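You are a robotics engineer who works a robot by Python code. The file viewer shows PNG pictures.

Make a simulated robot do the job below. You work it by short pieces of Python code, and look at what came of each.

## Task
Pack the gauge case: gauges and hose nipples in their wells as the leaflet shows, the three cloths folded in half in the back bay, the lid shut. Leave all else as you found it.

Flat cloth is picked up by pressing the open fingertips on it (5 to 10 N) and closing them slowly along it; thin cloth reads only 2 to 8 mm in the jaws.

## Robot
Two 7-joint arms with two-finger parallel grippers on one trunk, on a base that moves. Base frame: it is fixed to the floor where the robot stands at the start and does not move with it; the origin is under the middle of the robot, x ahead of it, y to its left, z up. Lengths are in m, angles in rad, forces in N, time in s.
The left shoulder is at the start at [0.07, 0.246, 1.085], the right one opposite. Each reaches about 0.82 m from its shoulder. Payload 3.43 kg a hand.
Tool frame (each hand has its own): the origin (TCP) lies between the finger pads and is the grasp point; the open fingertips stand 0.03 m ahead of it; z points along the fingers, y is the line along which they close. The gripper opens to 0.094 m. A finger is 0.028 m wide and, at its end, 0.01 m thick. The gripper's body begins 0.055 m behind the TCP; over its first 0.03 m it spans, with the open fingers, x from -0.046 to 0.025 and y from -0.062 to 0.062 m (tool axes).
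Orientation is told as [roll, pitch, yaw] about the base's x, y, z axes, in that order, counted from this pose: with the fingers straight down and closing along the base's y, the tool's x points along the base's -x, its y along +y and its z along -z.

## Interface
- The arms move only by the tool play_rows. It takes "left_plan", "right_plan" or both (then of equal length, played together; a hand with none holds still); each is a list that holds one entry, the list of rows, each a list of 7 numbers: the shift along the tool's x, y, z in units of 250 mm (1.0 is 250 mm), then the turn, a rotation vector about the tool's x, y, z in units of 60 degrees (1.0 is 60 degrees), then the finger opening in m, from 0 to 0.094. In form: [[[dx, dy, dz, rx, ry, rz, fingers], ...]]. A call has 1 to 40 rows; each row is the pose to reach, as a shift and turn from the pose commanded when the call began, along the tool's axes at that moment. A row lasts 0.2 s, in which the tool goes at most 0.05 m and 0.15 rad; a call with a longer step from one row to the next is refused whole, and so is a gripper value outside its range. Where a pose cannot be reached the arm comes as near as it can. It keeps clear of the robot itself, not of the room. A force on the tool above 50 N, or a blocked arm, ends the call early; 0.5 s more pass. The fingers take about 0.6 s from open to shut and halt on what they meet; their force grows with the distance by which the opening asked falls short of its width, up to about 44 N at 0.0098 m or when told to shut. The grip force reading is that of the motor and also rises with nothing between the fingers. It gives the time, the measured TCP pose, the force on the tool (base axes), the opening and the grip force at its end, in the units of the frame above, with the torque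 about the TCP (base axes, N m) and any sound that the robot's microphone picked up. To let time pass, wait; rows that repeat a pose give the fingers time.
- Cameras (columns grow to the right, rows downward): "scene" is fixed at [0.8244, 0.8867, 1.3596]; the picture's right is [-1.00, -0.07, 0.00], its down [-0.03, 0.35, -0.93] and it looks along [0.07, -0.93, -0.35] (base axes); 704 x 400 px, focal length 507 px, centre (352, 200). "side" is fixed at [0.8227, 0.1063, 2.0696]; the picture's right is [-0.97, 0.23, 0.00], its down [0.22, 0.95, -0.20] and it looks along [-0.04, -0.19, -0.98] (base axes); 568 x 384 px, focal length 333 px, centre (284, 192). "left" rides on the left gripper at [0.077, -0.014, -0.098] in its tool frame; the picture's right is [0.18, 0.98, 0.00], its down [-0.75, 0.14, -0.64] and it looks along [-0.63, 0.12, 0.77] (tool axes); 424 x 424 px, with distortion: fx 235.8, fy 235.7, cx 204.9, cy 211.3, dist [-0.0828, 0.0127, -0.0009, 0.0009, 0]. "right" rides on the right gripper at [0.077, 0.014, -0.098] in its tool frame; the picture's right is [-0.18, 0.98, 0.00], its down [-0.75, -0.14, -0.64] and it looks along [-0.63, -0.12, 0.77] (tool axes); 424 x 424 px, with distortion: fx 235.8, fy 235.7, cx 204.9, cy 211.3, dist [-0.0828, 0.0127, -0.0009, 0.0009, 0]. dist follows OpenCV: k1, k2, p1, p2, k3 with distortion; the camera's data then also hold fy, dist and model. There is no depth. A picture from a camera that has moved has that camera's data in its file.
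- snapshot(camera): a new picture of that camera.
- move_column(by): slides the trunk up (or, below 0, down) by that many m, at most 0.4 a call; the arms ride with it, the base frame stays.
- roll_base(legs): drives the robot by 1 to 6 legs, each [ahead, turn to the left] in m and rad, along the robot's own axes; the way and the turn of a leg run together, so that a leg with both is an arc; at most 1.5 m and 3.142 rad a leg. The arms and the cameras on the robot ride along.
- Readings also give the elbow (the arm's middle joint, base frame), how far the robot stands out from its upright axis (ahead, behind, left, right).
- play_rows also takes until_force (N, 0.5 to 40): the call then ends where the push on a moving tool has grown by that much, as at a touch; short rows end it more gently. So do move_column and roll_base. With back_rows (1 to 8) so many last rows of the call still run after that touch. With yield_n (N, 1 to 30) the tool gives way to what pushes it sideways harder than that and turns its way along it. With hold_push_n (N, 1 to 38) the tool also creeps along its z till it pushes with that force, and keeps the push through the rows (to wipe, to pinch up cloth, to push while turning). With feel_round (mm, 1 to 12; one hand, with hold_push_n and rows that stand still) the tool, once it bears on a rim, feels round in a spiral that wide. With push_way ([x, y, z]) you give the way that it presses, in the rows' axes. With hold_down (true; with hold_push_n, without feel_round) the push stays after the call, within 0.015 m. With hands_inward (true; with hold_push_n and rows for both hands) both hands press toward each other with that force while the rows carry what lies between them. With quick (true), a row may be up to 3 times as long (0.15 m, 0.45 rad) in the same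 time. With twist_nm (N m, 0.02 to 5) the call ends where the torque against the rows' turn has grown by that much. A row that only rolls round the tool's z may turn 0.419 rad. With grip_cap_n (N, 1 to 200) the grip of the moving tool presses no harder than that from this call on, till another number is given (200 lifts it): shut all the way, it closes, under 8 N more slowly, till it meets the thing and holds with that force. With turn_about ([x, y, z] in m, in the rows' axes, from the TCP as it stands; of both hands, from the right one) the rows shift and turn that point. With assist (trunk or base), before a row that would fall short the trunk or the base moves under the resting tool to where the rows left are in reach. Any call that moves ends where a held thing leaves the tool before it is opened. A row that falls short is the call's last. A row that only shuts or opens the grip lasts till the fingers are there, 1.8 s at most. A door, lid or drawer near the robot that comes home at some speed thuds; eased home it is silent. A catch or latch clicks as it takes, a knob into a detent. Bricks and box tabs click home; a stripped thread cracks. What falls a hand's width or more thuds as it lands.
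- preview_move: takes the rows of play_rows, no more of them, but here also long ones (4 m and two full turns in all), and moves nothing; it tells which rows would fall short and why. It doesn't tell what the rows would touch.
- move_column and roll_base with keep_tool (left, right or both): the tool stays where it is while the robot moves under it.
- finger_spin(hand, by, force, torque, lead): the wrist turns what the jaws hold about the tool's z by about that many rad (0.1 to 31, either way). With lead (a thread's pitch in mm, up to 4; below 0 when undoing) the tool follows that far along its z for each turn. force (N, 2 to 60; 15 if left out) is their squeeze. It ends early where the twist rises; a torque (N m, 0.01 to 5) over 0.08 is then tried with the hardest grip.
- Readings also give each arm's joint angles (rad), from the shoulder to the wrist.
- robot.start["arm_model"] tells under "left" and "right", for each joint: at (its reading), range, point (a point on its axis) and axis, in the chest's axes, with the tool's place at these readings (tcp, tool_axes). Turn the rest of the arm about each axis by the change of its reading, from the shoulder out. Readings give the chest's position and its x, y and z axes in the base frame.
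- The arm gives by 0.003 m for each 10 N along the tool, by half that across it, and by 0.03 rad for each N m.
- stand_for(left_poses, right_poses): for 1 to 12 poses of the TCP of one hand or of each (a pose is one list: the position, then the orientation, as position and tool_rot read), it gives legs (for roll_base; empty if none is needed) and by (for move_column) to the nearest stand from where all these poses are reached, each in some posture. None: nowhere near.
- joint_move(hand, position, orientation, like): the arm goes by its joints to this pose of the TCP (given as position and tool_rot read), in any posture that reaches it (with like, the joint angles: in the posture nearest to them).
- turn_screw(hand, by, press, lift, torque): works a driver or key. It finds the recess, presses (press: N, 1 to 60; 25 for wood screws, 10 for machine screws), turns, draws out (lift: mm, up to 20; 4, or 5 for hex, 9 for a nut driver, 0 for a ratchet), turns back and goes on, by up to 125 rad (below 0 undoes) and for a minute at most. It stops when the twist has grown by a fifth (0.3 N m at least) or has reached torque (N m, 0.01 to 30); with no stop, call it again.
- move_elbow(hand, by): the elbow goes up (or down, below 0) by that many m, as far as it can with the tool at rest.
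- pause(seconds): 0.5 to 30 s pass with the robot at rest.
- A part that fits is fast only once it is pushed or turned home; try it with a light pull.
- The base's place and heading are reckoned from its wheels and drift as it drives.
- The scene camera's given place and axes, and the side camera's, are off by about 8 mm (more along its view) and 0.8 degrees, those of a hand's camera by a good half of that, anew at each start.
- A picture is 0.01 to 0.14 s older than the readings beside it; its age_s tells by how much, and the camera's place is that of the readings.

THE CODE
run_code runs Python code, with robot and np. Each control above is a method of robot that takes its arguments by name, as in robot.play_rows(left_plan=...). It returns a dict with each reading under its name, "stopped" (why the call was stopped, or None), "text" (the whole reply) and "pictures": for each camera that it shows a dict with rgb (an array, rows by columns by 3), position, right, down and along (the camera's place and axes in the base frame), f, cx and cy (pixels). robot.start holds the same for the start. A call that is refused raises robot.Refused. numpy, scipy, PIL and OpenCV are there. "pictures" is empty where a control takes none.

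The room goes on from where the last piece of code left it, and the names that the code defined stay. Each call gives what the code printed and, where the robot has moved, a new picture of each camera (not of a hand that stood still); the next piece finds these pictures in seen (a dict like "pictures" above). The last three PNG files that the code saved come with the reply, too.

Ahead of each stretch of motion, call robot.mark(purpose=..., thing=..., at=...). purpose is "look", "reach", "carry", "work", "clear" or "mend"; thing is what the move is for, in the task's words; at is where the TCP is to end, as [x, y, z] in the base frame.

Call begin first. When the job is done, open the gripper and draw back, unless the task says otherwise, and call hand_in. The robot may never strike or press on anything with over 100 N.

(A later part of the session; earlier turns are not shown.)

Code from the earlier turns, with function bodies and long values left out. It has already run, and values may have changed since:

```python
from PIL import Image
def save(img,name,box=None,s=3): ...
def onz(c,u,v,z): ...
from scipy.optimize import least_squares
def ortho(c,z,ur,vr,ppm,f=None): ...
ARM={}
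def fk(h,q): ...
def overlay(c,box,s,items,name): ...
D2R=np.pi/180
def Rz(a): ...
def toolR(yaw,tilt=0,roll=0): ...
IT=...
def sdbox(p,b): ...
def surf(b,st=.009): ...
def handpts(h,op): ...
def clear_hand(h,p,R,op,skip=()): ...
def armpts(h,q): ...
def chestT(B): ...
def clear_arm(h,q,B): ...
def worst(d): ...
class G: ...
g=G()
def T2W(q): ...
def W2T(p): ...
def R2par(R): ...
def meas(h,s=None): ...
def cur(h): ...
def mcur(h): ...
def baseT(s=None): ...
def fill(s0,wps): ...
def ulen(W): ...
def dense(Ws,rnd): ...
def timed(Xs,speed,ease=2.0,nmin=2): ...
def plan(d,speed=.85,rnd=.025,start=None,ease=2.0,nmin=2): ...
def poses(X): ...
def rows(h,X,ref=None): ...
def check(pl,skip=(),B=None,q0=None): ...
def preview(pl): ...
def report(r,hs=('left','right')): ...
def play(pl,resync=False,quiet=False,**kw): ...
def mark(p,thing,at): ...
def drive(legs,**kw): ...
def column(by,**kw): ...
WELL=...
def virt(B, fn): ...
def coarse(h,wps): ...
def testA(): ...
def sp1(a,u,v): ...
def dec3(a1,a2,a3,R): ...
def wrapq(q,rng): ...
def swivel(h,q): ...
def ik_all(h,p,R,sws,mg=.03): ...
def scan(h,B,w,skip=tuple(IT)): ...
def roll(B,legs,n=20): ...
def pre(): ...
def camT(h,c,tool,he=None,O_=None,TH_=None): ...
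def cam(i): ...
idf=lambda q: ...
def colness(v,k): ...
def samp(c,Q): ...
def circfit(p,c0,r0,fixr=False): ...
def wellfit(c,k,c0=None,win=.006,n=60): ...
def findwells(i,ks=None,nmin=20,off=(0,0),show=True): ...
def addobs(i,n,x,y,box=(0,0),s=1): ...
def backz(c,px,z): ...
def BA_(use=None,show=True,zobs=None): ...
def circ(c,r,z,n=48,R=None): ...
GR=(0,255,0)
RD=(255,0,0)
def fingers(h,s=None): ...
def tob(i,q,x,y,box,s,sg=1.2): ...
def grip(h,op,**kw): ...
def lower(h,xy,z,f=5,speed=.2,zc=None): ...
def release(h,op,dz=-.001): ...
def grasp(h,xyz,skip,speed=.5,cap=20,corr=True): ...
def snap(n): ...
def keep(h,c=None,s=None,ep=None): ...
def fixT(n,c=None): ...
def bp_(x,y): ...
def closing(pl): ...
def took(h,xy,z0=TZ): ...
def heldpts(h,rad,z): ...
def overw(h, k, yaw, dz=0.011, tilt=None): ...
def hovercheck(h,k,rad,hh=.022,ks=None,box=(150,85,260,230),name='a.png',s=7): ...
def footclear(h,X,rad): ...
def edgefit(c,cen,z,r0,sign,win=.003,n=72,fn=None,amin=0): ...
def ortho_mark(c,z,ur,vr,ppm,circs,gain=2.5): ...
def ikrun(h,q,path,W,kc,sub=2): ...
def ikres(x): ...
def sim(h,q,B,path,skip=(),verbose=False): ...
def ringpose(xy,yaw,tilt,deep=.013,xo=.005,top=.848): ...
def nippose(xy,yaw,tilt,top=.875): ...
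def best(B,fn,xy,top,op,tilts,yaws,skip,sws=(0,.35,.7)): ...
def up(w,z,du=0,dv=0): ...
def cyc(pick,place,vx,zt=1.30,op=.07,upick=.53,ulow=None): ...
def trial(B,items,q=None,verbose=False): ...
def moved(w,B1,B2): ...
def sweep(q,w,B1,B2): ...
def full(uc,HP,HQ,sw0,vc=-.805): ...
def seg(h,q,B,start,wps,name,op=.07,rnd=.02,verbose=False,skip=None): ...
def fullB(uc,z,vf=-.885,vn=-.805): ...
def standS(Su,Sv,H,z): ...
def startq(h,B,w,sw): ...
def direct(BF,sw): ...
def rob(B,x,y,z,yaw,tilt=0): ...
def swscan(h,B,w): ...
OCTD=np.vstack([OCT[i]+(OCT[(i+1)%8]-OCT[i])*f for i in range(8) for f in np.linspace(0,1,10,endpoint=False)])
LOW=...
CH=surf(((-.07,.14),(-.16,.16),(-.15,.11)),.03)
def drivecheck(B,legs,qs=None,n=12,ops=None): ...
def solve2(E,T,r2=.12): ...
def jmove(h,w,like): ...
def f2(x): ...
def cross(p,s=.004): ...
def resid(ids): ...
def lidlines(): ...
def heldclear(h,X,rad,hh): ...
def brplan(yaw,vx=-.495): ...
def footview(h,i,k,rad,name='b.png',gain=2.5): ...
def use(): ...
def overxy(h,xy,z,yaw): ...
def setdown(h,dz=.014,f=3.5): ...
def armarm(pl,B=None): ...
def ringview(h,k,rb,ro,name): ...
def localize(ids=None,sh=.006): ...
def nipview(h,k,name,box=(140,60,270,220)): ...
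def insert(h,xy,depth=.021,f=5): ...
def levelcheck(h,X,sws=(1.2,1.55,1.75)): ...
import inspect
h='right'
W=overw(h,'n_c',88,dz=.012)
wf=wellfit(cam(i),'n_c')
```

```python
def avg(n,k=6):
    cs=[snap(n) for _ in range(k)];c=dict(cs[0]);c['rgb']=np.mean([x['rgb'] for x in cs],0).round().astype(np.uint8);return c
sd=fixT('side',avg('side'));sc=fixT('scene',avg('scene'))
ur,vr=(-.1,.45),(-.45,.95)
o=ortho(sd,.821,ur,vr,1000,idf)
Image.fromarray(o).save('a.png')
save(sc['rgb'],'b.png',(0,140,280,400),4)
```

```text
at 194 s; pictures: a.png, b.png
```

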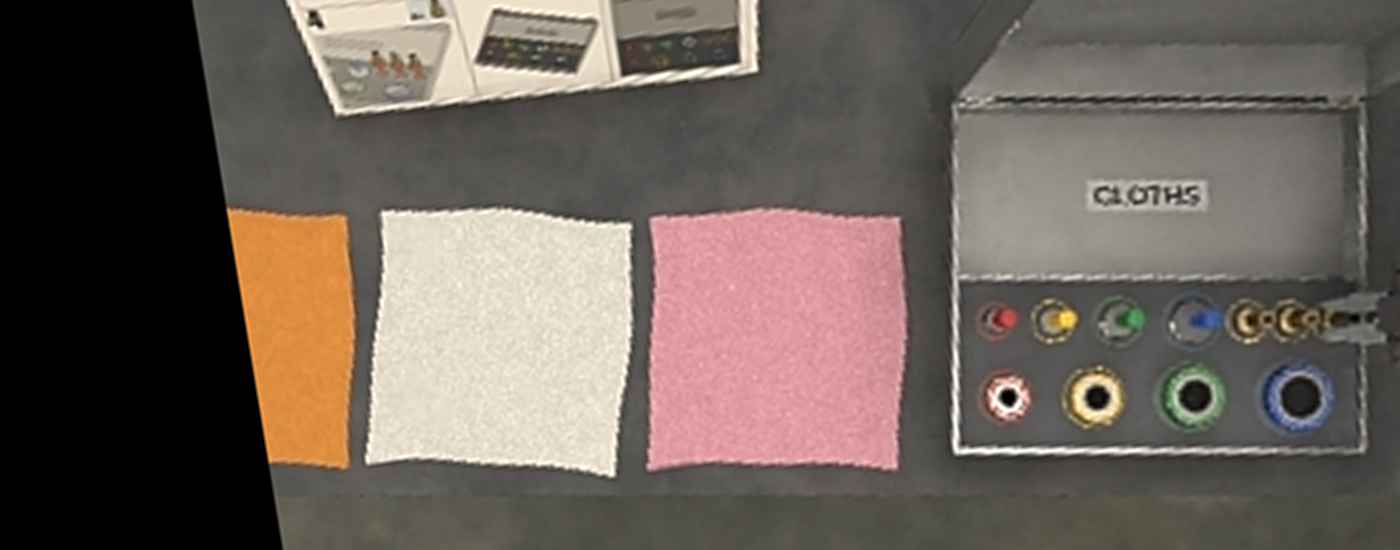

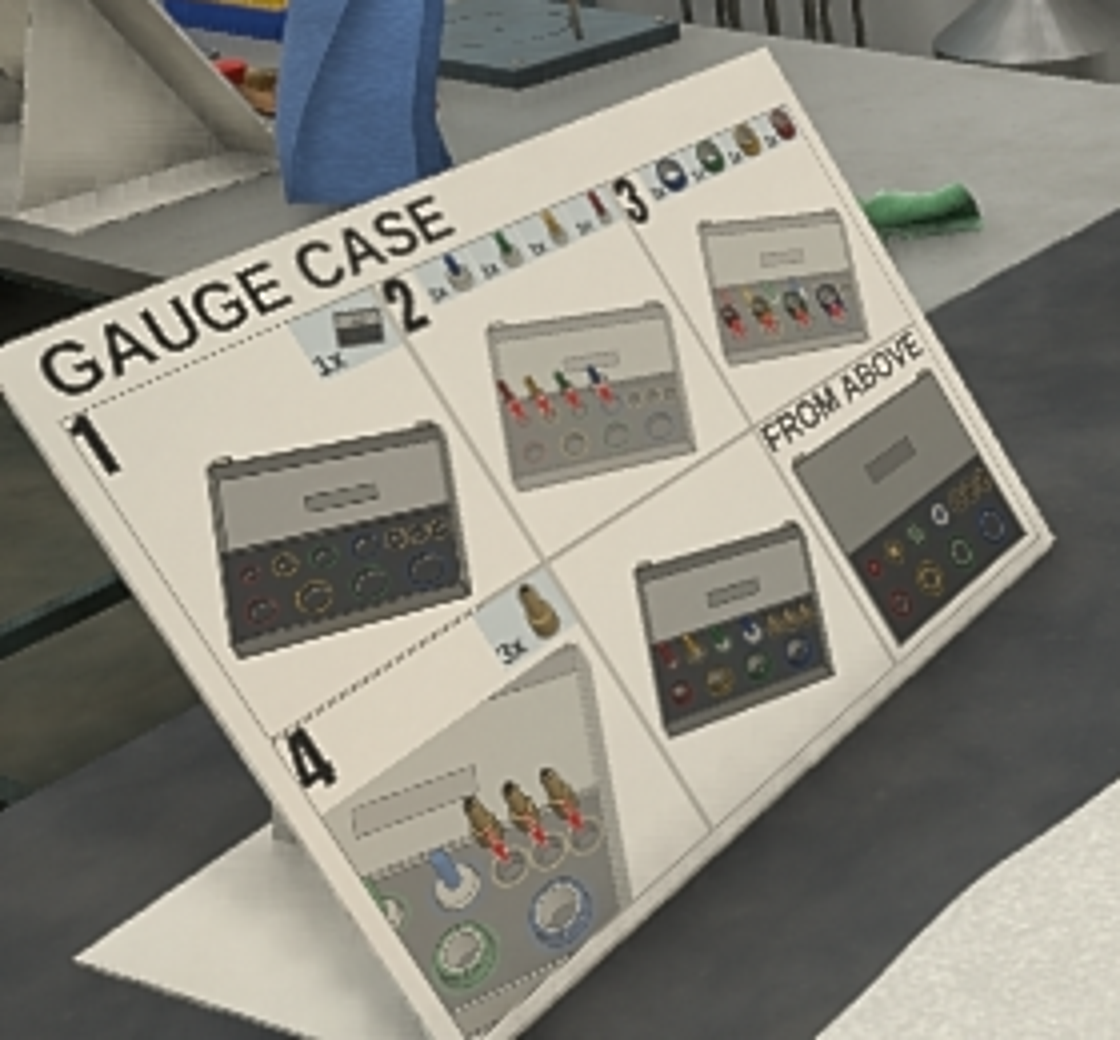

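```python
def tipw(tip,yaw,tilt=0,roll_=0):
    R=toolR(yaw,tilt,roll_);return list(np.r_[np.array(tip)-.03*R[:,2],yaw,tilt,roll_])
print(toolR(-90,0,30).round(2),toolR(90,0,-30).round(2))
def Lof(h,B,w):
    c,Rb=chestT(B);A=ARM[h];R=toolR(*w[3:6]);Rr=Rb.T@R@A['R'].T;d=(np.array(w[:3])-c)@Rb-Rr@(A['tcp']-A['pt'][5])-A['pt'][1];return np.linalg.norm(d),np.degrees(np.arctan2(d[1],d[0]))
SG={'left':1,'right':-1}
def pair(u,v,z,rl=0,half=.1,ang=0):
    e=np.array([-np.sin(ang*D2R),np.cos(ang*D2R)])
    return {h:tipw([u+SG[h]*half*e[0],v+SG[h]*half*e[1],z],-90*SG[h]+ang,0,rl*SG[h]) for h in SG}
def tasks(vc): return {'pink':[pair(.11,.175,.822)],'white':[pair(.11,.45,.822)],'orange':[pair(.11,.725,.822)],'bay':[pair(.318,vc,.93,30),pair(.22,vc,.845,12)]}
for vc in(-.16,):
  T_=tasks(vc)
  for cu in(-.30,-.24,-.18,-.12):
    for cv in(.1,.2,.3):
        o=[]
        for k,ps in T_.items():
            best=None
            for H in range(-70,80,2):
                Ls=[Lof(h,[cu,cv,H,1.085],p[h]) for p in ps for h in SG];mx=max(l[0] for l in Ls);mn=min(l[0] for l in Ls)
                if best is None or mx<best[0]: best=(round(mx,2),round(mn,2),H,[round(l[1]) for l in Ls[-2:]])
            o.append((k,)+tuple(float(x) if not isinstance(x,list) else x for x in best))
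        print(cu,cv,o)
```

```text
[[-0.    0.87  0.5 ]
 [ 1.    0.    0.  ]
 [ 0.    0.5  -0.87]] [[-0.   -0.87  0.5 ]
 [-1.    0.   -0.  ]
 [ 0.   -0.5  -0.87]]
-0.3 0.1 [('pink', 0.38, 0.38, 6.0, [-18, 28]), ('white', 0.5, 0.5, 26.0, [-3, 35]), ('orange', 0.71, 0.7, 38.0, [6, 35]), ('bay', 0.53, 0.5, -18.0, [-30, 6])]
-0.3 0.2 [('pink', 0.37, 0.37, -2.0, [-25, 21]), ('white', 0.44, 0.44, 20.0, [-8, 34]), ('orange', 0.63, 0.62, 34.0, [4, 36]), ('bay', 0.58, 0.55, -24.0, [-32, 2])]
-0.3 0.3 [('pink', 0.4, 0.39, -10.0, [-31, 14]), ('white', 0.4, 0.4, 12.0, [-13, 32]), ('orange', 0.55, 0.55, 30.0, [0, 36]), ('bay', 0.64, 0.61, -28.0, [-33, -2])]
-0.24 0.1 [('pink', 0.33, 0.33, 8.0, [-22, 32]), ('white', 0.46, 0.46, 30.0, [-4, 39]), ('orange', 0.68, 0.68, 42.0, [5, 37]), ('bay', 0.48, 0.45, -20.0, [-34, 6])]
-0.24 0.2 [('pink', 0.32, 0.32, -2.0, [-30, 25]), ('white', 0.4, 0.39, 22.0, [-8, 39]), ('orange', 0.6, 0.59, 38.0, [3, 38]), ('bay', 0.54, 0.5, -24.0, [-37, -1])]
-0.24 0.3 [('pink', 0.34, 0.34, -12.0, [-35, 17]), ('white', 0.35, 0.34, 14.0, [-15, 37]), ('orange', 0.52, 0.52, 34.0, [-1, 39]), ('bay', 0.6, 0.57, -30.0, [-37, -3])]
-0.18 0.1 [('pink', 0.28, 0.28, 10.0, [-27, 39]), ('white', 0.43, 0.43, 34.0, [-5, 43]), ('orange', 0.66, 0.65, 46.0, [4, 38]), ('bay', 0.43, 0.4, -22.0, [-39, 7])]
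-0.18 0.2 [('pink', 0.27, 0.27, -4.0, [-35, 32]), ('white', 0.36, 0.35, 26.0, [-10, 45]), ('orange', 0.57, 0.57, 42.0, [2, 41]), ('bay', 0.49, 0.46, -28.0, [-40, 1])]
-0.18 0.3 [('pink', 0.3, 0.29, -14.0, [-43, 20]), ('white', 0.3, 0.3, 18.0, [-19, 43]), ('orange', 0.49, 0.48, 38.0, [-1, 42]), ('bay', 0.57, 0.53, -32.0, [-41, -4])]
-0.12 0.1 [('pink', 0.23, 0.23, 12.0, [-33, 49]), ('white', 0.4, 0.39, 38.0, [-5, 49]), ('orange', 0.64, 0.63, 50.0, [4, 40]), ('bay', 0.39, 0.36, -26.0, [-45, 8])]
-0.12 0.2 [('pink', 0.22, 0.22, -4.0, [-45, 39]), ('white', 0.33, 0.32, 32.0, [-13, 51]), ('orange', 0.55, 0.54, 46.0, [2, 44]), ('bay', 0.45, 0.42, -32.0, [-44, 2])]
-0.12 0.3 [('pink', 0.25, 0.25, -20.0, [-51, 27]), ('white', 0.27, 0.26, 24.0, [-25, 51]), ('orange', 0.46, 0.45, 42.0, [-1, 46]), ('bay', 0.53, 0.51, -38.0, [-42, -2])]
at 194 s; pictures: none, as the robot has not moved
```

```python
B0=baseT();a=cur('right')
RP=rob(B0,.38,-.2,1.0,90)
plR=plan({'right':[[a[0],a[1]-.008,.94,None,None,None,.034],[.16,-.45,.99,110,8,0,.05],RP+[.06]]},start={'right':np.r_[a[:6],.034]})
qR=check(plR,skip=('nc_',));print(levelcheck('right',plR['right']),preview(plR)[:100]);qL=np.array(g.st['left_joint angles'])
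def relpair(B,x,y,ztip,ang=0,rl=0,half=.1):
    c,Rb=chestT(B);p=c+Rb@[x,y,0];return pair(p[0],p[1],ztip,rl,half,B[2]+ang)
def pairpath(ps,n=12):
    # ps: list of (u,v,ztip,roll,half,ang); subdivided so that the hands keep their distance
    ps=np.array(ps,float);out={h:[] for h in SG}
    for a_,b_ in zip(ps[:-1],ps[1:]):
        k=max(1,int(np.ceil(abs(a_[5]-b_[5])/6)))
        for s in np.arange(1,k+1)/k:
            p=pair(*(a_+(b_-a_)*s))
            for h in SG: out[h].append(p[h])
    return out
def simpair(q,B,start,wps,name,op=.01,pr=True):
    pl=plan(wps,start={h:np.r_[start[h][:6],op] for h in SG});o=[name,len(pl['left'])];q2={};S_={}
    c,Rb=chestT(B)
    for h in SG:
        Q,e,wa,wh=sim(h,q[h],B,poses(pl[h]),());q2[h]=Q[-1];o+=[h[0],e[1],e[3],e[4],e[6],wa,wh];S_[h]=[(armpts(h,x)) for x in Q]
    o.append(round(float(min((np.linalg.norm(a_[0][:,None]-b_[0][None],axis=2)-a_[1][:,None]-b_[1][None]).min() for a_,b_ in zip(S_['left'],S_['right']))),3))
    if pr: print('  ',*o)
    return q2,{h:pl[h][-1] for h in SG}
def cycle(C,zc,Hs,Hb,vc=-.17,xc=.42,zt=1.04):
    q={'left':qL,'right':qR};B=[*C,Hs[0],zc]
    st={'left':rob(B,.38,.2,1.0+zc-B0[3],-90),'right':rob(B,.38,-.2,1.0+zc-B0[3],90)}
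    for k,(v,H) in enumerate(zip((.175,.45,.725),Hs)):
        B2=[*C,H,zc];st={h:moved(st[h],B,B2) for h in SG};B=B2
        hv=pair(.11,v,.87);pk=pair(.11,v,.822)
        q,st=simpair(q,B,st,{h:[hv[h],pk[h]] for h in SG},'pick%d'%k,.06)
        cp=np.array(C)+xc*np.array([np.cos(H*D2R),np.sin(H*D2R)])
        q,st=simpair(q,B,st,pairpath([(.11,v,.822,0,.1,0),(.11,v,.96,0,.1,0),(*cp,zt,0,.1,H)]),'lift')
        B2=[*C,Hb,zc];st={h:moved(st[h],B,B2) for h in SG};B=B2;cp=np.array(C)+xc*np.array([np.cos(Hb*D2R),np.sin(Hb*D2R)])
        q,st=simpair(q,B,st,pairpath([(*cp,zt,0,.1,Hb),(.27,vc,1.02,22,.1,0),(.315,vc,.96,30,.1,0),(.315,vc,.925,30,.1,0),(.27,vc,.895,25,.1,0),(.22,vc,.845,12,.1,0)]),'lay')
        q,st=simpair(q,B,st,pairpath([(.22,vc,.845,12,.1,0),(.2,vc,.94,6,.1,0),(*cp,.97,0,.1,Hb)]),'back',.04)
cycle((-.2,.24),1.16,(-8,22,38),-28)
```

```text
right 19 rows; ik err ('lim', (0.28, 4), 'L', 0.331, 0.547, 'sw', 1.52) arm ('lid', 0.042) hand ('nb_', 0.021) q [ 1.91  1.1   1.56  2.23 -0.55 -2.11  0.3 ]
0.04 every row is in reach
   pick0 9 l (0.13, 4) 0.288 0.326 0.85 ('table', 0.149) ('table', 0.087) r (0.15, 4) 0.294 0.327 1.34 ('case', 0.126) ('rp_', 0.041) 0.1
   lift 9 l (0.13, 4) 0.289 0.393 1.09 ('table', 0.159) ('table', 0.097) r (0.14, 4) 0.291 0.392 1.26 ('lid', 0.133) ('rp_', 0.05) 0.1
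   lay 14 l (0.2, 2) 0.396 0.544 0.85 ('lid', 0.096) ('yp_', 0.021) r (0.54, 4) 0.395 0.524 1.19 ('lid', 0.096) ('lid', 0.024) 0.1
   back 10 l (0.23, 2) 0.381 0.54 1.17 ('lid', 0.109) ('yp_', 0.029) r (0.48, 4) 0.381 0.509 1.0 ('lid', 0.125) ('bp_', 0.031) 0.1
   pick1 7 l (0.37, 4) 0.352 0.378 1.2 ('table', 0.149) ('table', 0.087) r (0.38, 4) 0.355 0.377 0.64 ('lid', 0.128) ('table', 0.087) 0.096
   lift 9 l (0.33, 4) 0.343 0.393 1.14 ('table', 0.159) ('table', 0.097) r (0.35, 4) 0.348 0.392 1.01 ('lid', 0.149) ('table', 0.097) 0.099
   lay 14 l (0.22, 2) 0.396 0.544 0.89 ('lid', 0.096) ('yp_', 0.021) r (0.54, 4) 0.395 0.524 0.99 ('lid', 0.096) ('lid', 0.024) 0.1
   back 10 l (0.24, 2) 0.381 0.54 1.19 ('lid', 0.109) ('yp_', 0.029) r (0.48, 4) 0.381 0.509 0.75 ('lid', 0.125) ('bp_', 0.031) 0.1
   pick2 10 l (0.49, 4) 0.384 0.548 1.23 ('table', 0.149) ('table', 0.087) r (-0.01, 2) 0.385 0.559 0.48 ('table', 0.149) ('table', 0.087) 0.089
   lift 12 l (0.53, 4) 0.393 0.546 1.12 ('table', 0.159) ('table', 0.097) r (0.01, 2) 0.392 0.557 0.91 ('lid', 0.146) ('table', 0.097) 0.096
   lay 14 l (0.21, 2) 0.396 0.544 0.87 ('lid', 0.096) ('yp_', 0.021) r (0.54, 4) 0.395 0.524 0.92 ('lid', 0.096) ('lid', 0.024) 0.1
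   back 10 l (0.23, 2) 0.381 0.54 1.18 ('lid', 0.109) ('yp_', 0.029) r (0.48, 1) 0.381 0.509 0.66 ('lid', 0.125) ('bp_', 0.031) 0.1
at 194 s; pictures: scene, side
```

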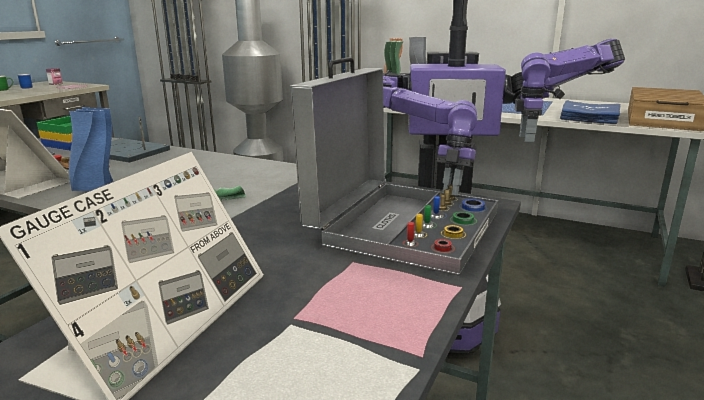

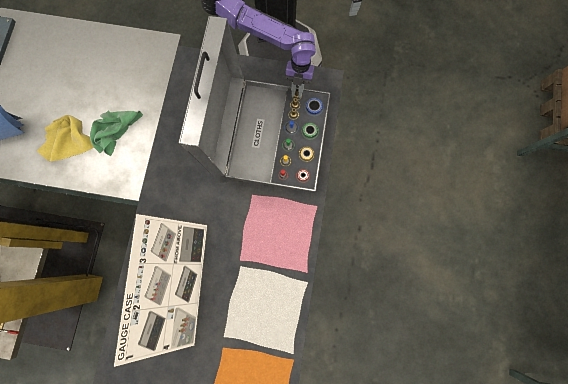

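```python
mark('clear','hose nipple',RP)
r=grip('right',.034)
a=cur('right')
plR=plan({'right':[[a[0],a[1]-.008,.94,None,None,None,.034],[.16,-.45,.99,110,8,0,.05],RP+[.06]]})
check(plR,skip=('nc_',))
r=play(plR)
B0=baseT();goal=np.array([-.21,.24,-8])
from scipy.optimize import minimize
best=[]
for t1 in (70,80,90,100):
  for t2 in (-90,-100,-110,-120):
    def f(x): return (roll(B0,[(0,t1*D2R),(x[0],t2*D2R),(x[1],x[2])])[-1,:2]-goal[:2])
    for t3 in (-30,-50,-70):
        s=least_squares(lambda x:f([x[0],x[1],t3*D2R]),[.9,.7])
        legs=[(0,t1*D2R),(s.x[0],t2*D2R),(s.x[1],t3*D2R)];tr=roll(B0,legs)
        dl=np.hypot(tr[:,0],tr[:,1]+.48).min()
        if s.cost<1e-8 and dl>.43 and max(s.x)<1.5: best.append((round(s.x.sum(),2),t1,t2,t3,s.x.round(2),round(dl,3),round(tr[-1,2]),round(tr[:,0].min(),2)))
for b in sorted(best,key=lambda b:b[0])[:14]: print(b)
```

```text
right at [ 0.1279 -0.3702  0.8962 88.2519 17.9909 -0.1146  0.0338] cmd-meas [ 0.0001  0.     -0.0001  0.      0.     -0.1146] F [-0.5 -0.  -0.2] grip 0.1 q [1.679, 0.232, 1.382, 1.201, -1.218, -1.676, 1.906]
t 194.7 base [  0.3063  -0.9759 111.3991   1.0848] {'left_mean force': [0.01, 0.05, -0.13], 'right_mean force': [-0.7, 0.4, -0.61], "right joints allow a turn about the tool's z of": [1.745, -4.887]}
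  right 19 rows; ik err ('lim', (0.28, 4), 'L', 0.331, 0.548, 'sw', 1.52) arm ('lid', 0.042) hand ('nb_', 0.021) q [ 1.91  1.1   1.56  2.23 -0.55 -2.11  0.3 ]
right at [   0.354    -0.5496    0.9983 -158.6462    0.2292   -0.1146    0.0588] cmd-meas [-0.0002  0.0007  0.0017  0.0453 -0.2292  0.1146] F [ 0.   0.2 -0.2] grip 0.2 q [1.662, 1.089, 1.813, 2.236, -0.527, -2.248, 0.415]
t 199.1 base [  0.3063  -0.9757 111.3991   1.0852] {"right joints allow a turn about the tool's z of": [3.491, -3.84]}
(np.float64(1.86), 80, -110, -50, array([1.31, 0.55]), np.float64(0.439), 31, np.float64(-0.51))
(np.float64(1.86), 90, -120, -30, array([1.2 , 0.66]), np.float64(0.469), 51, np.float64(-0.48))
(np.float64(1.87), 80, -90, -70, array([1.08, 0.79]), np.float64(0.442), 31, np.float64(-0.52))
(np.float64(1.87), 90, -90, -70, array([0.89, 0.98]), np.float64(0.461), 41, np.float64(-0.48))
(np.float64(1.89), 100, -110, -50, array([0.94, 0.95]), np.float64(0.447), 51, np.float64(-0.45))
(np.float64(1.9), 80, -120, -50, array([1.47, 0.43]), np.float64(0.447), 21, np.float64(-0.54))
(np.float64(1.9), 90, -110, -50, array([1.14, 0.76]), np.float64(0.488), 41, np.float64(-0.51))
(np.float64(1.93), 80, -100, -70, array([1.26, 0.67]), np.float64(0.454), 21, np.float64(-0.56))
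(np.float64(1.96), 100, -100, -70, array([0.9 , 1.06]), np.float64(0.496), 41, np.float64(-0.5))
(np.float64(1.97), 90, -100, -70, array([1.1 , 0.88]), np.float64(0.511), 31, np.float64(-0.55))
(np.float64(1.98), 80, -110, -70, array([1.42, 0.56]), np.float64(0.46), 11, np.float64(-0.58))
(np.float64(1.99), 90, -120, -50, array([1.34, 0.65]), np.float64(0.516), 31, np.float64(-0.57))
(np.float64(2.01), 100, -120, -50, array([1.16, 0.85]), np.float64(0.54), 41, np.float64(-0.54))
(np.float64(2.07), 90, -110, -70, array([1.29, 0.77]), np.float64(0.529), 21, np.float64(-0.61))
at 199 s; pictures: scene, right, side
```

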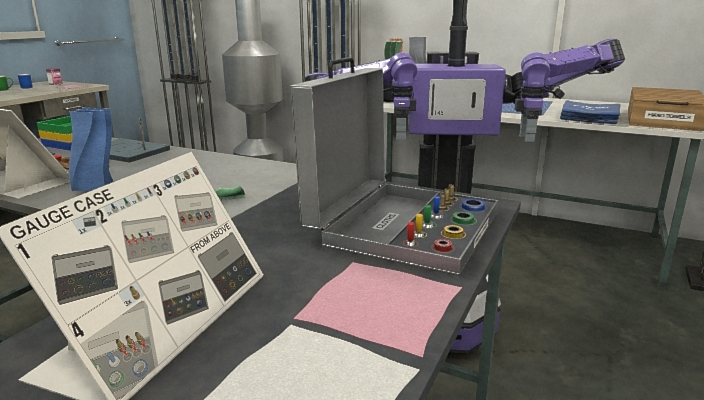

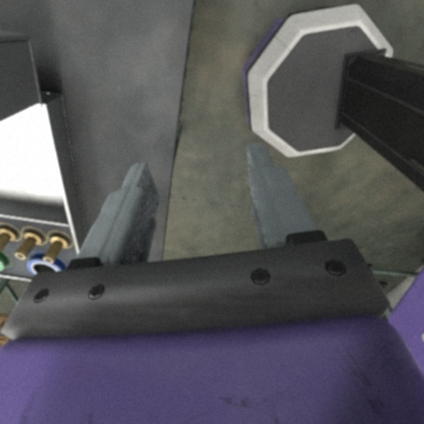

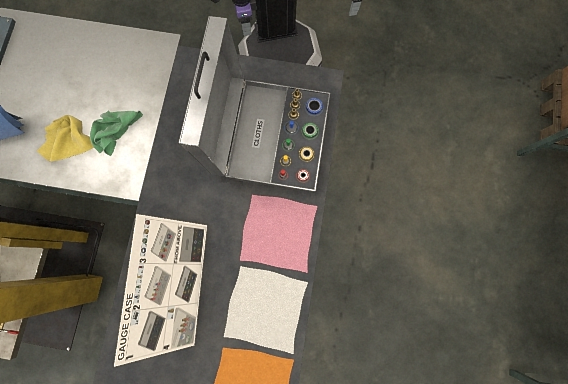

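```python
for px in [(517,150),(525,80),(510,372),(560,380)]: print(px,onz(sd,*px,0.0).round(2),onz(sd,*px,0.14).round(2))
def solve(t1,t2,t3):
    s=least_squares(lambda x:roll(B0,[(0,t1*D2R),(x[0],t2*D2R),(x[1],t3*D2R)])[-1,:2]-goal[:2],[.9,.7])
    L=[(0,t1*D2R),(s.x[0],t2*D2R),(s.x[1],t3*D2R)];L.append((0,(goal[2]-roll(B0,L)[-1,2])*D2R));return L
legs=solve(83,-108,-50);print(np.round(legs,3))
drivecheck(B0,legs)
Bh=B0.copy();Bh[3]=1.16;drivecheck(Bh,legs)
print(roll(B0,legs,4).round(2))
```

```text
(517, 150) [-1.31 -0.66  0.  ] [-1.22 -0.6   0.14]
(525, 80) [-1.35 -1.17  0.  ] [-1.25 -1.07  0.14]
(510, 372) [-1.32  0.69  0.  ] [-1.23  0.66  0.14]
(560, 380) [-1.61  0.69  0.  ] [-1.49  0.66  0.14]
[[ 0.     1.449]
 [ 1.228 -1.885]
 [ 0.639 -0.873]
 [ 0.    -0.775]]
end [-0.21   0.241 -8.   ] {'base': 0.171, 'column': 0.142, 'chest': 0.115, 'right arm lid': -0.021, 'right hand lid': 0.095, 'right arm case': 0.175, 'right hand leaflet': 0.168, 'left hand leaflet': 0.18, 'right hand rp_': 0.069}
end [-0.21   0.241 -8.   ] {'base': 0.171, 'column': 0.142, 'chest': 0.183, 'right arm lid': -0.021, 'right hand lid': 0.096, 'right hand rp_': 0.142}
[[  0.31  -0.98 111.4 ]
 [  0.31  -0.98 132.15]
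 [  0.31  -0.98 152.9 ]
 [  0.31  -0.98 173.65]
 [  0.31  -0.98 194.4 ]
 [ -0.    -0.98 167.4 ]
 [ -0.28  -0.85 140.4 ]
 [ -0.46  -0.6  113.4 ]
 [ -0.51  -0.3   86.4 ]
 [ -0.49  -0.14  73.9 ]
 [ -0.43   0.01  61.4 ]
 [ -0.33   0.14  48.9 ]
 [ -0.22   0.25  36.4 ]
 [ -0.22   0.25  25.3 ]
 [ -0.22   0.25  14.2 ]
 [ -0.22   0.25   3.1 ]
 [ -0.22   0.25  -8.  ]]
at 199 s; pictures: none, as the robot has not moved
```

```python
def solve2(a1,t1,t2,t3):
    s=least_squares(lambda x:roll(B0,[(a1,t1*D2R),(x[0],t2*D2R),(x[1],t3*D2R)])[-1,:2]-goal[:2],[.9,.7])
    L=[(a1,t1*D2R),(s.x[0],t2*D2R),(s.x[1],t3*D2R)];L.append((0,(goal[2]-roll(B0,L)[-1,2])*D2R));return L
for a1,t1,t2,t3 in [(-.15,72,-90,-55),(-.2,70,-85,-60),(-.2,75,-95,-55),(-.22,68,-80,-65),(-.25,70,-85,-60)]:
    L=solve2(a1,t1,t2,t3);print(np.round(L,3).tolist(),roll(B0,L)[:,0].min().round(2));drivecheck(B0,L,n=20)
print(W2T(np.array(g.st['right_elbow'])) if 'W2T' in globals() else '')
```

```text
[[-0.15, 1.257], [1.288, -1.571], [0.593, -0.96], [0.0, -0.81]] -0.44
end [-0.21  0.24 -8.  ] {'base': 0.088, 'column': 0.136, 'chest': 0.115, 'right arm lid': 0.019, 'right hand lid': 0.096, 'right arm case': 0.174, 'right hand leaflet': 0.168, 'left hand leaflet': 0.179, 'right hand rp_': 0.069}
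[[-0.2, 1.222], [1.318, -1.484], [0.606, -1.047], [0.0, -0.775]] -0.45
end [-0.21  0.24 -8.  ] {'base': 0.079, 'column': 0.141, 'chest': 0.115, 'right arm lid': 0.028, 'right hand lid': 0.096, 'right arm case': 0.174, 'right hand leaflet': 0.168, 'left hand leaflet': 0.179, 'right hand rp_': 0.069}
[[-0.2, 1.309], [1.378, -1.658], [0.586, -0.96], [0.0, -0.775]] -0.46
end [-0.21  0.24 -8.  ] {'base': 0.109, 'column': 0.141, 'chest': 0.115, 'right arm lid': 0.028, 'right hand lid': 0.096, 'right arm case': 0.174, 'right hand leaflet': 0.168, 'left hand leaflet': 0.179, 'right hand rp_': 0.069}
[[-0.22, 1.187], [1.315, -1.396], [0.626, -1.134], [0.0, -0.74]] -0.45
end [-0.21  0.24 -8.  ] {'base': 0.073, 'column': 0.146, 'chest': 0.115, 'bench': 0.197, 'right arm lid': 0.037, 'right hand lid': 0.096, 'right arm case': 0.174, 'right hand leaflet': 0.168, 'left hand leaflet': 0.179, 'right hand rp_': 0.069}
[[-0.25, 1.222], [1.371, -1.484], [0.6, -1.047], [0.0, -0.775]] -0.44
end [-0.21  0.24 -8.  ] {'base': 0.077, 'column': 0.141, 'chest': 0.115, 'bench': 0.179, 'right arm lid': 0.028, 'right hand lid': 0.096, 'right arm case': 0.174, 'right hand leaflet': 0.168, 'left hand leaflet': 0.179, 'right hand rp_': 0.069}
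[ 0.6789 -0.5846  1.107 ]
at 199 s; pictures: none, as the robot has not moved
```

```python
def solve3(a1,t0,t1,t2,t3):
    L0=[(a1,t0*D2R),(0,t1*D2R)]
    s=least_squares(lambda x:roll(B0,L0+[(x[0],t2*D2R),(x[1],t3*D2R)])[-1,:2]-goal[:2],[.9,.7])
    L=L0+[(s.x[0],t2*D2R),(s.x[1],t3*D2R)];L.append((0,(goal[2]-roll(B0,L)[-1,2])*D2R));return L
for p_ in [(-.13,0,76,-98,-50),(-.13,0,74,-95,-55),(-.15,0,73,-95,-50),(-.11,0,77,-100,-50)]:
    L=solve3(*p_);print(np.round(L,3).tolist(),roll(B0,L)[:,0].min().round(2));drivecheck(B0,L,n=20)
```

```text
[[-0.13, 0.0], [0.0, 1.326], [1.28, -1.71], [0.672, -0.873], [0.0, -0.827]] -0.49
end [-0.21  0.24 -8.  ] {'base': 0.175, 'column': 0.134, 'chest': 0.115, 'bench': 0.175, 'right arm lid': 0.015, 'right hand lid': 0.096, 'right arm case': 0.174, 'right hand leaflet': 0.168, 'left hand leaflet': 0.179, 'right hand rp_': 0.069}
[[-0.13, 0.0], [0.0, 1.292], [1.293, -1.658], [0.661, -0.96], [0.0, -0.757]] -0.5
end [-0.21  0.24 -8.  ] {'base': 0.175, 'column': 0.144, 'chest': 0.115, 'bench': 0.178, 'right arm lid': 0.033, 'right hand lid': 0.096, 'right arm case': 0.174, 'right hand leaflet': 0.168, 'left hand leaflet': 0.179, 'right hand rp_': 0.069}
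[[-0.15, 0.0], [0.0, 1.274], [1.297, -1.658], [0.649, -0.873], [0.0, -0.827]] -0.48
end [-0.21  0.24 -8.  ] {'base': 0.167, 'column': 0.134, 'chest': 0.115, 'bench': 0.162, 'right arm lid': 0.015, 'right hand lid': 0.096, 'right arm case': 0.174, 'right hand leaflet': 0.168, 'left hand leaflet': 0.179, 'right hand rp_': 0.069}
[[-0.11, 0.0], [0.0, 1.344], [1.282, -1.745], [0.659, -0.873], [0.0, -0.81]] -0.5
end [-0.21  0.24 -8.  ] {'base': 0.175, 'column': 0.136, 'chest': 0.115, 'bench': 0.191, 'right arm lid': 0.019, 'right hand lid': 0.096, 'right arm case': 0.174, 'right hand leaflet': 0.168, 'left hand leaflet': 0.179, 'right hand rp_': 0.069}
at 199 s; pictures: none, as the robot has not moved
```

```python
qL=np.array(g.st['left_joint angles']);qR0=np.array(g.st['right_joint angles']);print(swivel('left',qL),swivel('right',qR0))
for sw in (1.3,1.0,.8,.6):
    q_=startq('right',B0,cur('right'),sw);t,R,ps,axs=fk('right',q_);print(sw,q_.round(2),ps[3].round(3))
    for L in (solve(83,-105,-60),solve2(-.15,78,-100,-60)):
        drivecheck(B0,L,{'left':qL,'right':q_},n=15)
```

```text
1.2055376512577642 1.636586617651321
1.3 [ 2.33  1.05  1.12  2.23 -0.57 -1.86  0.11] [ 0.2   -0.484  0.106]
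end [-0.21  0.24 -8.  ] {'base': 0.175, 'column': 0.158, 'chest': 0.115, 'right arm lid': -0.005, 'right hand lid': 0.094, 'right hand leaflet': 0.169, 'left hand leaflet': 0.179, 'right hand rp_': 0.07}
end [-0.21  0.24 -8.  ] {'base': 0.144, 'column': 0.158, 'chest': 0.115, 'right arm lid': 0.055, 'right hand lid': 0.095, 'right hand leaflet': 0.169, 'left hand leaflet': 0.179, 'right hand rp_': 0.07}
1.0 [ 2.72  0.87  0.69  2.23 -0.51 -1.56 -0.15] [ 0.173 -0.455  0.174]
end [-0.21  0.24 -8.  ] {'base': 0.175, 'column': 0.158, 'chest': 0.115, 'right arm lid': 0.048, 'right hand lid': 0.094, 'right arm case': 0.18, 'right hand leaflet': 0.169, 'left hand leaflet': 0.179, 'right hand rp_': 0.07}
end [-0.21  0.24 -8.  ] {'base': 0.144, 'column': 0.158, 'chest': 0.115, 'right arm lid': 0.103, 'right hand lid': 0.095, 'right arm case': 0.176, 'right hand leaflet': 0.169, 'left hand leaflet': 0.179, 'right hand rp_': 0.07}
0.8 [ 2.87  0.71  0.52  2.23 -0.43 -1.4  -0.32] [ 0.155 -0.425  0.213]
end [-0.21  0.24 -8.  ] {'base': 0.175, 'column': 0.158, 'chest': 0.115, 'right arm lid': 0.101, 'right hand lid': 0.094, 'right arm case': 0.167, 'right hand leaflet': 0.169, 'left hand leaflet': 0.179, 'right hand rp_': 0.07}
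end [-0.21  0.24 -8.  ] {'base': 0.144, 'column': 0.158, 'chest': 0.115, 'right arm lid': 0.103, 'right hand lid': 0.095, 'right arm case': 0.167, 'right hand leaflet': 0.169, 'left hand leaflet': 0.179, 'right hand rp_': 0.07}
0.6 [ 2.9   0.67  0.48  2.23 -0.4  -1.36 -0.36] [ 0.151 -0.416  0.222]
end [-0.21  0.24 -8.  ] {'base': 0.175, 'column': 0.158, 'chest': 0.115, 'right arm lid': 0.103, 'right hand lid': 0.094, 'right arm case': 0.167, 'right hand leaflet': 0.169, 'left hand leaflet': 0.179, 'right hand rp_': 0.07}
end [-0.21  0.24 -8.  ] {'base': 0.144, 'column': 0.158, 'chest': 0.115, 'right arm lid': 0.103, 'right hand lid': 0.095, 'right arm case': 0.167, 'right hand leaflet': 0.169, 'left hand leaflet': 0.179, 'right hand rp_': 0.07}
at 199 s; pictures: none, as the robot has not moved
```

```python
Bg=[*goal,1.16]
mark('reach','pink cloth',rob(Bg,.38,-.2,1.075,90))
r=robot.move_elbow(hand='right',by=.15);g.st=r;report(r,['right'])
print(swivel('right',np.array(r['right_joint angles'])))
B0=baseT();legs=solve2(-.15,78,-100,-60);print(np.round(legs,3));drivecheck(B0,legs,n=20)
```

```text
right at [   0.3542   -0.55      0.9989 -158.5316    0.2292   -0.1146    0.0588] cmd-meas [-0.0004  0.001   0.0011 -0.0693 -0.2292  0.1146] F [-0.   0.1  0. ] grip 0.0 q [2.693, 0.895, 0.721, 2.236, -0.527, -1.581, -0.124]
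t 200.9 base [  0.306   -0.9762 111.3991   1.0858] 
1.0300050928256859
[[-0.15   1.361]
 [ 1.39  -1.745]
 [ 0.597 -1.047]
 [ 0.    -0.653]]
end [-0.21  0.24 -8.  ] {'base': 0.144, 'column': 0.158, 'chest': 0.116, 'right arm lid': 0.097, 'right hand lid': 0.097, 'right arm case': 0.182, 'right hand leaflet': 0.169, 'left hand leaflet': 0.18, 'right hand rp_': 0.069}
at 201 s; pictures: scene, side
```

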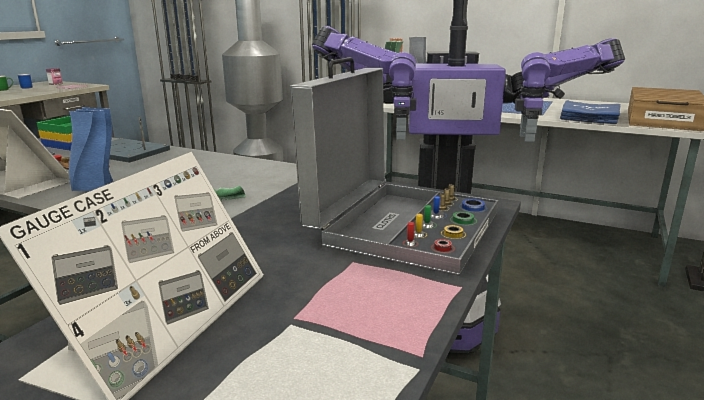

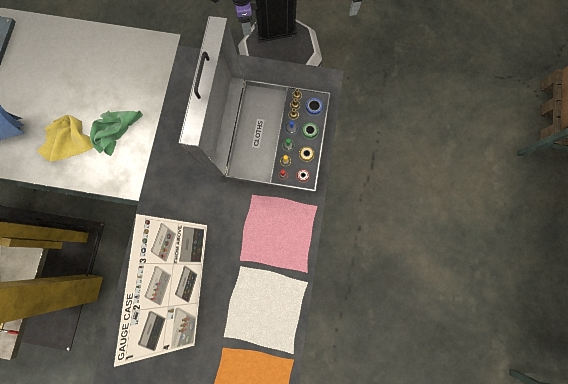

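```python
r=column(1.16-baseT()[3])
r=drive(legs[:2])
print(roll(B0,legs[:2])[-1])
sd=fixT('side');B=baseT();c,Rb=chestT(B)
o8=np.c_[OCTD,np.full(len(OCTD),.3)]@Rb.T+[B[0],B[1],0]
def hv_(h):
    m=mcur(h);R=toolR(*m[3:6]);return [(np.array([m[:3]+R@[0,s*.035,z] for z in(-.055,.03)]),RD,False) for s in(-1,1)]
overlay(sd,(284,0,568,260),4,[(o8,GR,True)]+hv_('left')+hv_('right'),'a.png')
```

```text
left at [-0.019  -0.6962  1.0728 21.5023  0.2865 -0.      0.0609] cmd-meas [ 0.0009  0.002   0.0001 -0.0139 -0.2865  0.    ] F [ 0.2  0.1 -0.2] grip 0.1 q [2.491, 1.007, 0.942, 2.236, -0.559, -1.747, 0.017]
right at [   0.3543   -0.5492    1.0719 -158.5316    0.2292   -0.1146    0.0588] cmd-meas [-0.0004  0.001   0.0011 -0.0693 -0.2292  0.1146] F [ 0.4  0.2 -0.3] grip 0.1 q [2.707, 0.885, 0.705, 2.234, -0.522, -1.567, -0.138]
t 202.4 base [  0.3063  -0.9756 111.3991   1.159 ] 
left at [-0.6755  0.12    1.0733 -1.6452  0.2865  0.      0.0609] cmd-meas [ 0.0016  0.0015  0.0001 -0.0139 -0.2865  0.    ] F [-0.   0.3  0.4] grip 0.0 q [2.496, 1.007, 0.941, 2.236, -0.557, -1.749, 0.016]
right at [ -0.2741   0.1096   1.0724 178.4927   0.1719  -0.1146   0.0588] cmd-meas [ 0.      0.0011  0.0011 -0.0693 -0.2292  0.1145] F [-0.1 -0.2  0.2] grip 0.1 q [2.709, 0.883, 0.703, 2.234, -0.52, -1.569, -0.138]
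t 213.0 base [-0.4851 -0.2642 88.3908  1.1589] {'cut short': 'leg 2'}
[-0.5001 -0.2504 89.3991]
at 213 s; pictures: scene, right, left, side, a.png
```

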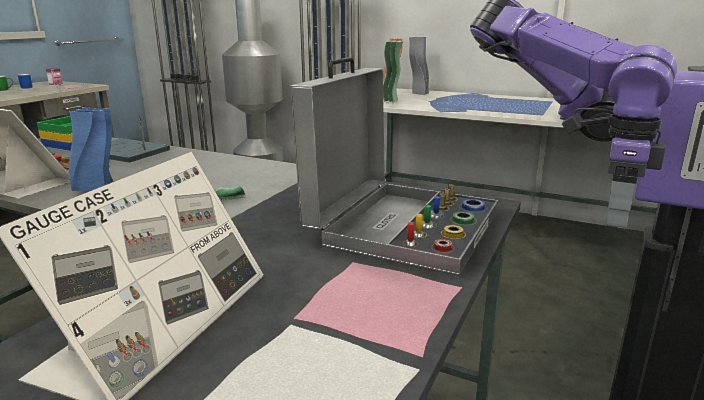

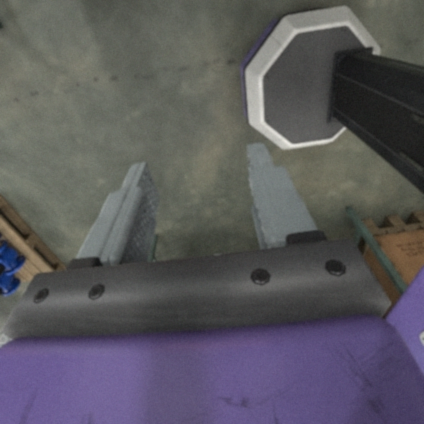

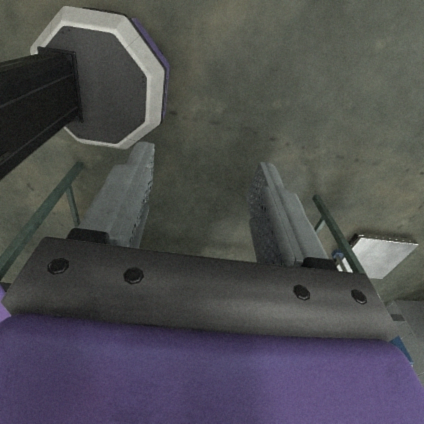

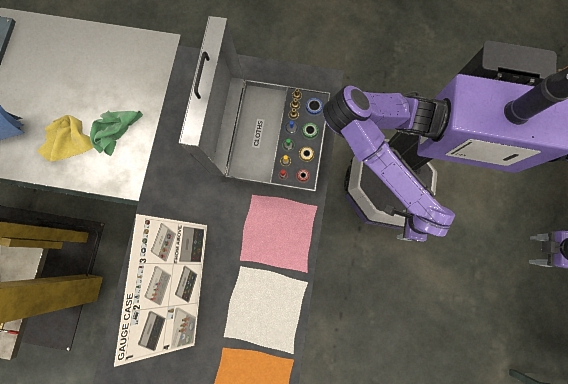

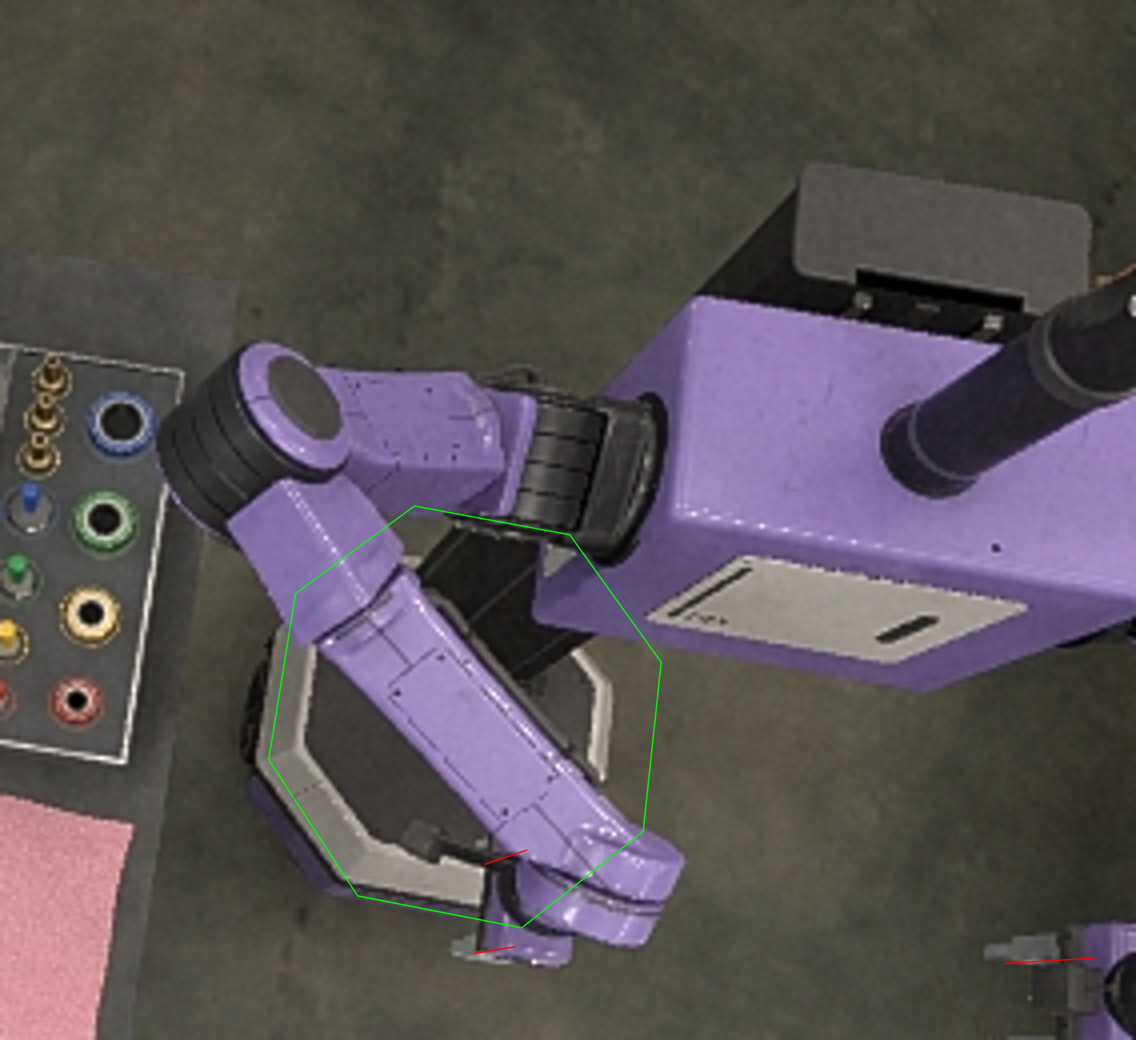

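```python
B=baseT();gl=np.array([-.228,.247,-8])
s=least_squares(lambda x:roll(B,[(x[0],x[1])])[-1,:2]-gl[:2],[.6,-1.]);L=[tuple(s.x)];L.append((0,(gl[2]-roll(B,L)[-1,2])*D2R));print(np.round(L,3))
drivecheck(B+[.018,-.008,0,0],L)
r=drive(L)
g.ep+=1;g.EP[g.ep]=(g.O.copy(),g.TH)
iL=keep('left');iR=keep('right')
names=['pink far-right','pink near-right','pink far-left','white far-right','case near-left top','case far-left top','case near-right top','case far-right']
for i,nm in((iL,'a.png'),(iR,'b.png')):
    overlay(cam(i),(0,0,424,300),3,[(circ(g.PT[k],.004,g.PT[k][2]),GR,True) for k in names if (g.PT[k]-cam(i)['position'])@cam(i)['along']>.12],nm)
```

```text
[[ 0.591 -0.876]
 [ 0.    -0.806]]
end [-0.21   0.239 -8.   ] {'column': 0.137, 'chest': 0.182, 'right arm lid': 0.136, 'right hand lid': 0.123, 'right hand rp_': 0.141}
left at [  0.1746   0.3949   1.0733 -99.3345   0.2865   0.       0.0609] cmd-meas [ 0.0013 -0.0018  0.0001 -0.0139 -0.2865  0.    ] F [0.3 0.2 0. ] grip 0.0 q [2.496, 1.007, 0.939, 2.234, -0.557, -1.747, 0.016]
right at [ 0.11   -0.0015  1.0724 80.8034  0.1719 -0.1146  0.0588] cmd-meas [ 0.0011 -0.0002  0.0011 -0.0693 -0.2292  0.1145] F [-0.4 -0.4 -0.5] grip 0.2 q [2.71, 0.883, 0.703, 2.234, -0.522, -1.567, -0.14]
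t 218.7 base [-0.2322  0.2579 -9.3235  1.1589]
at 219 s; pictures: scene, right, left, side, a.png, b.png
```

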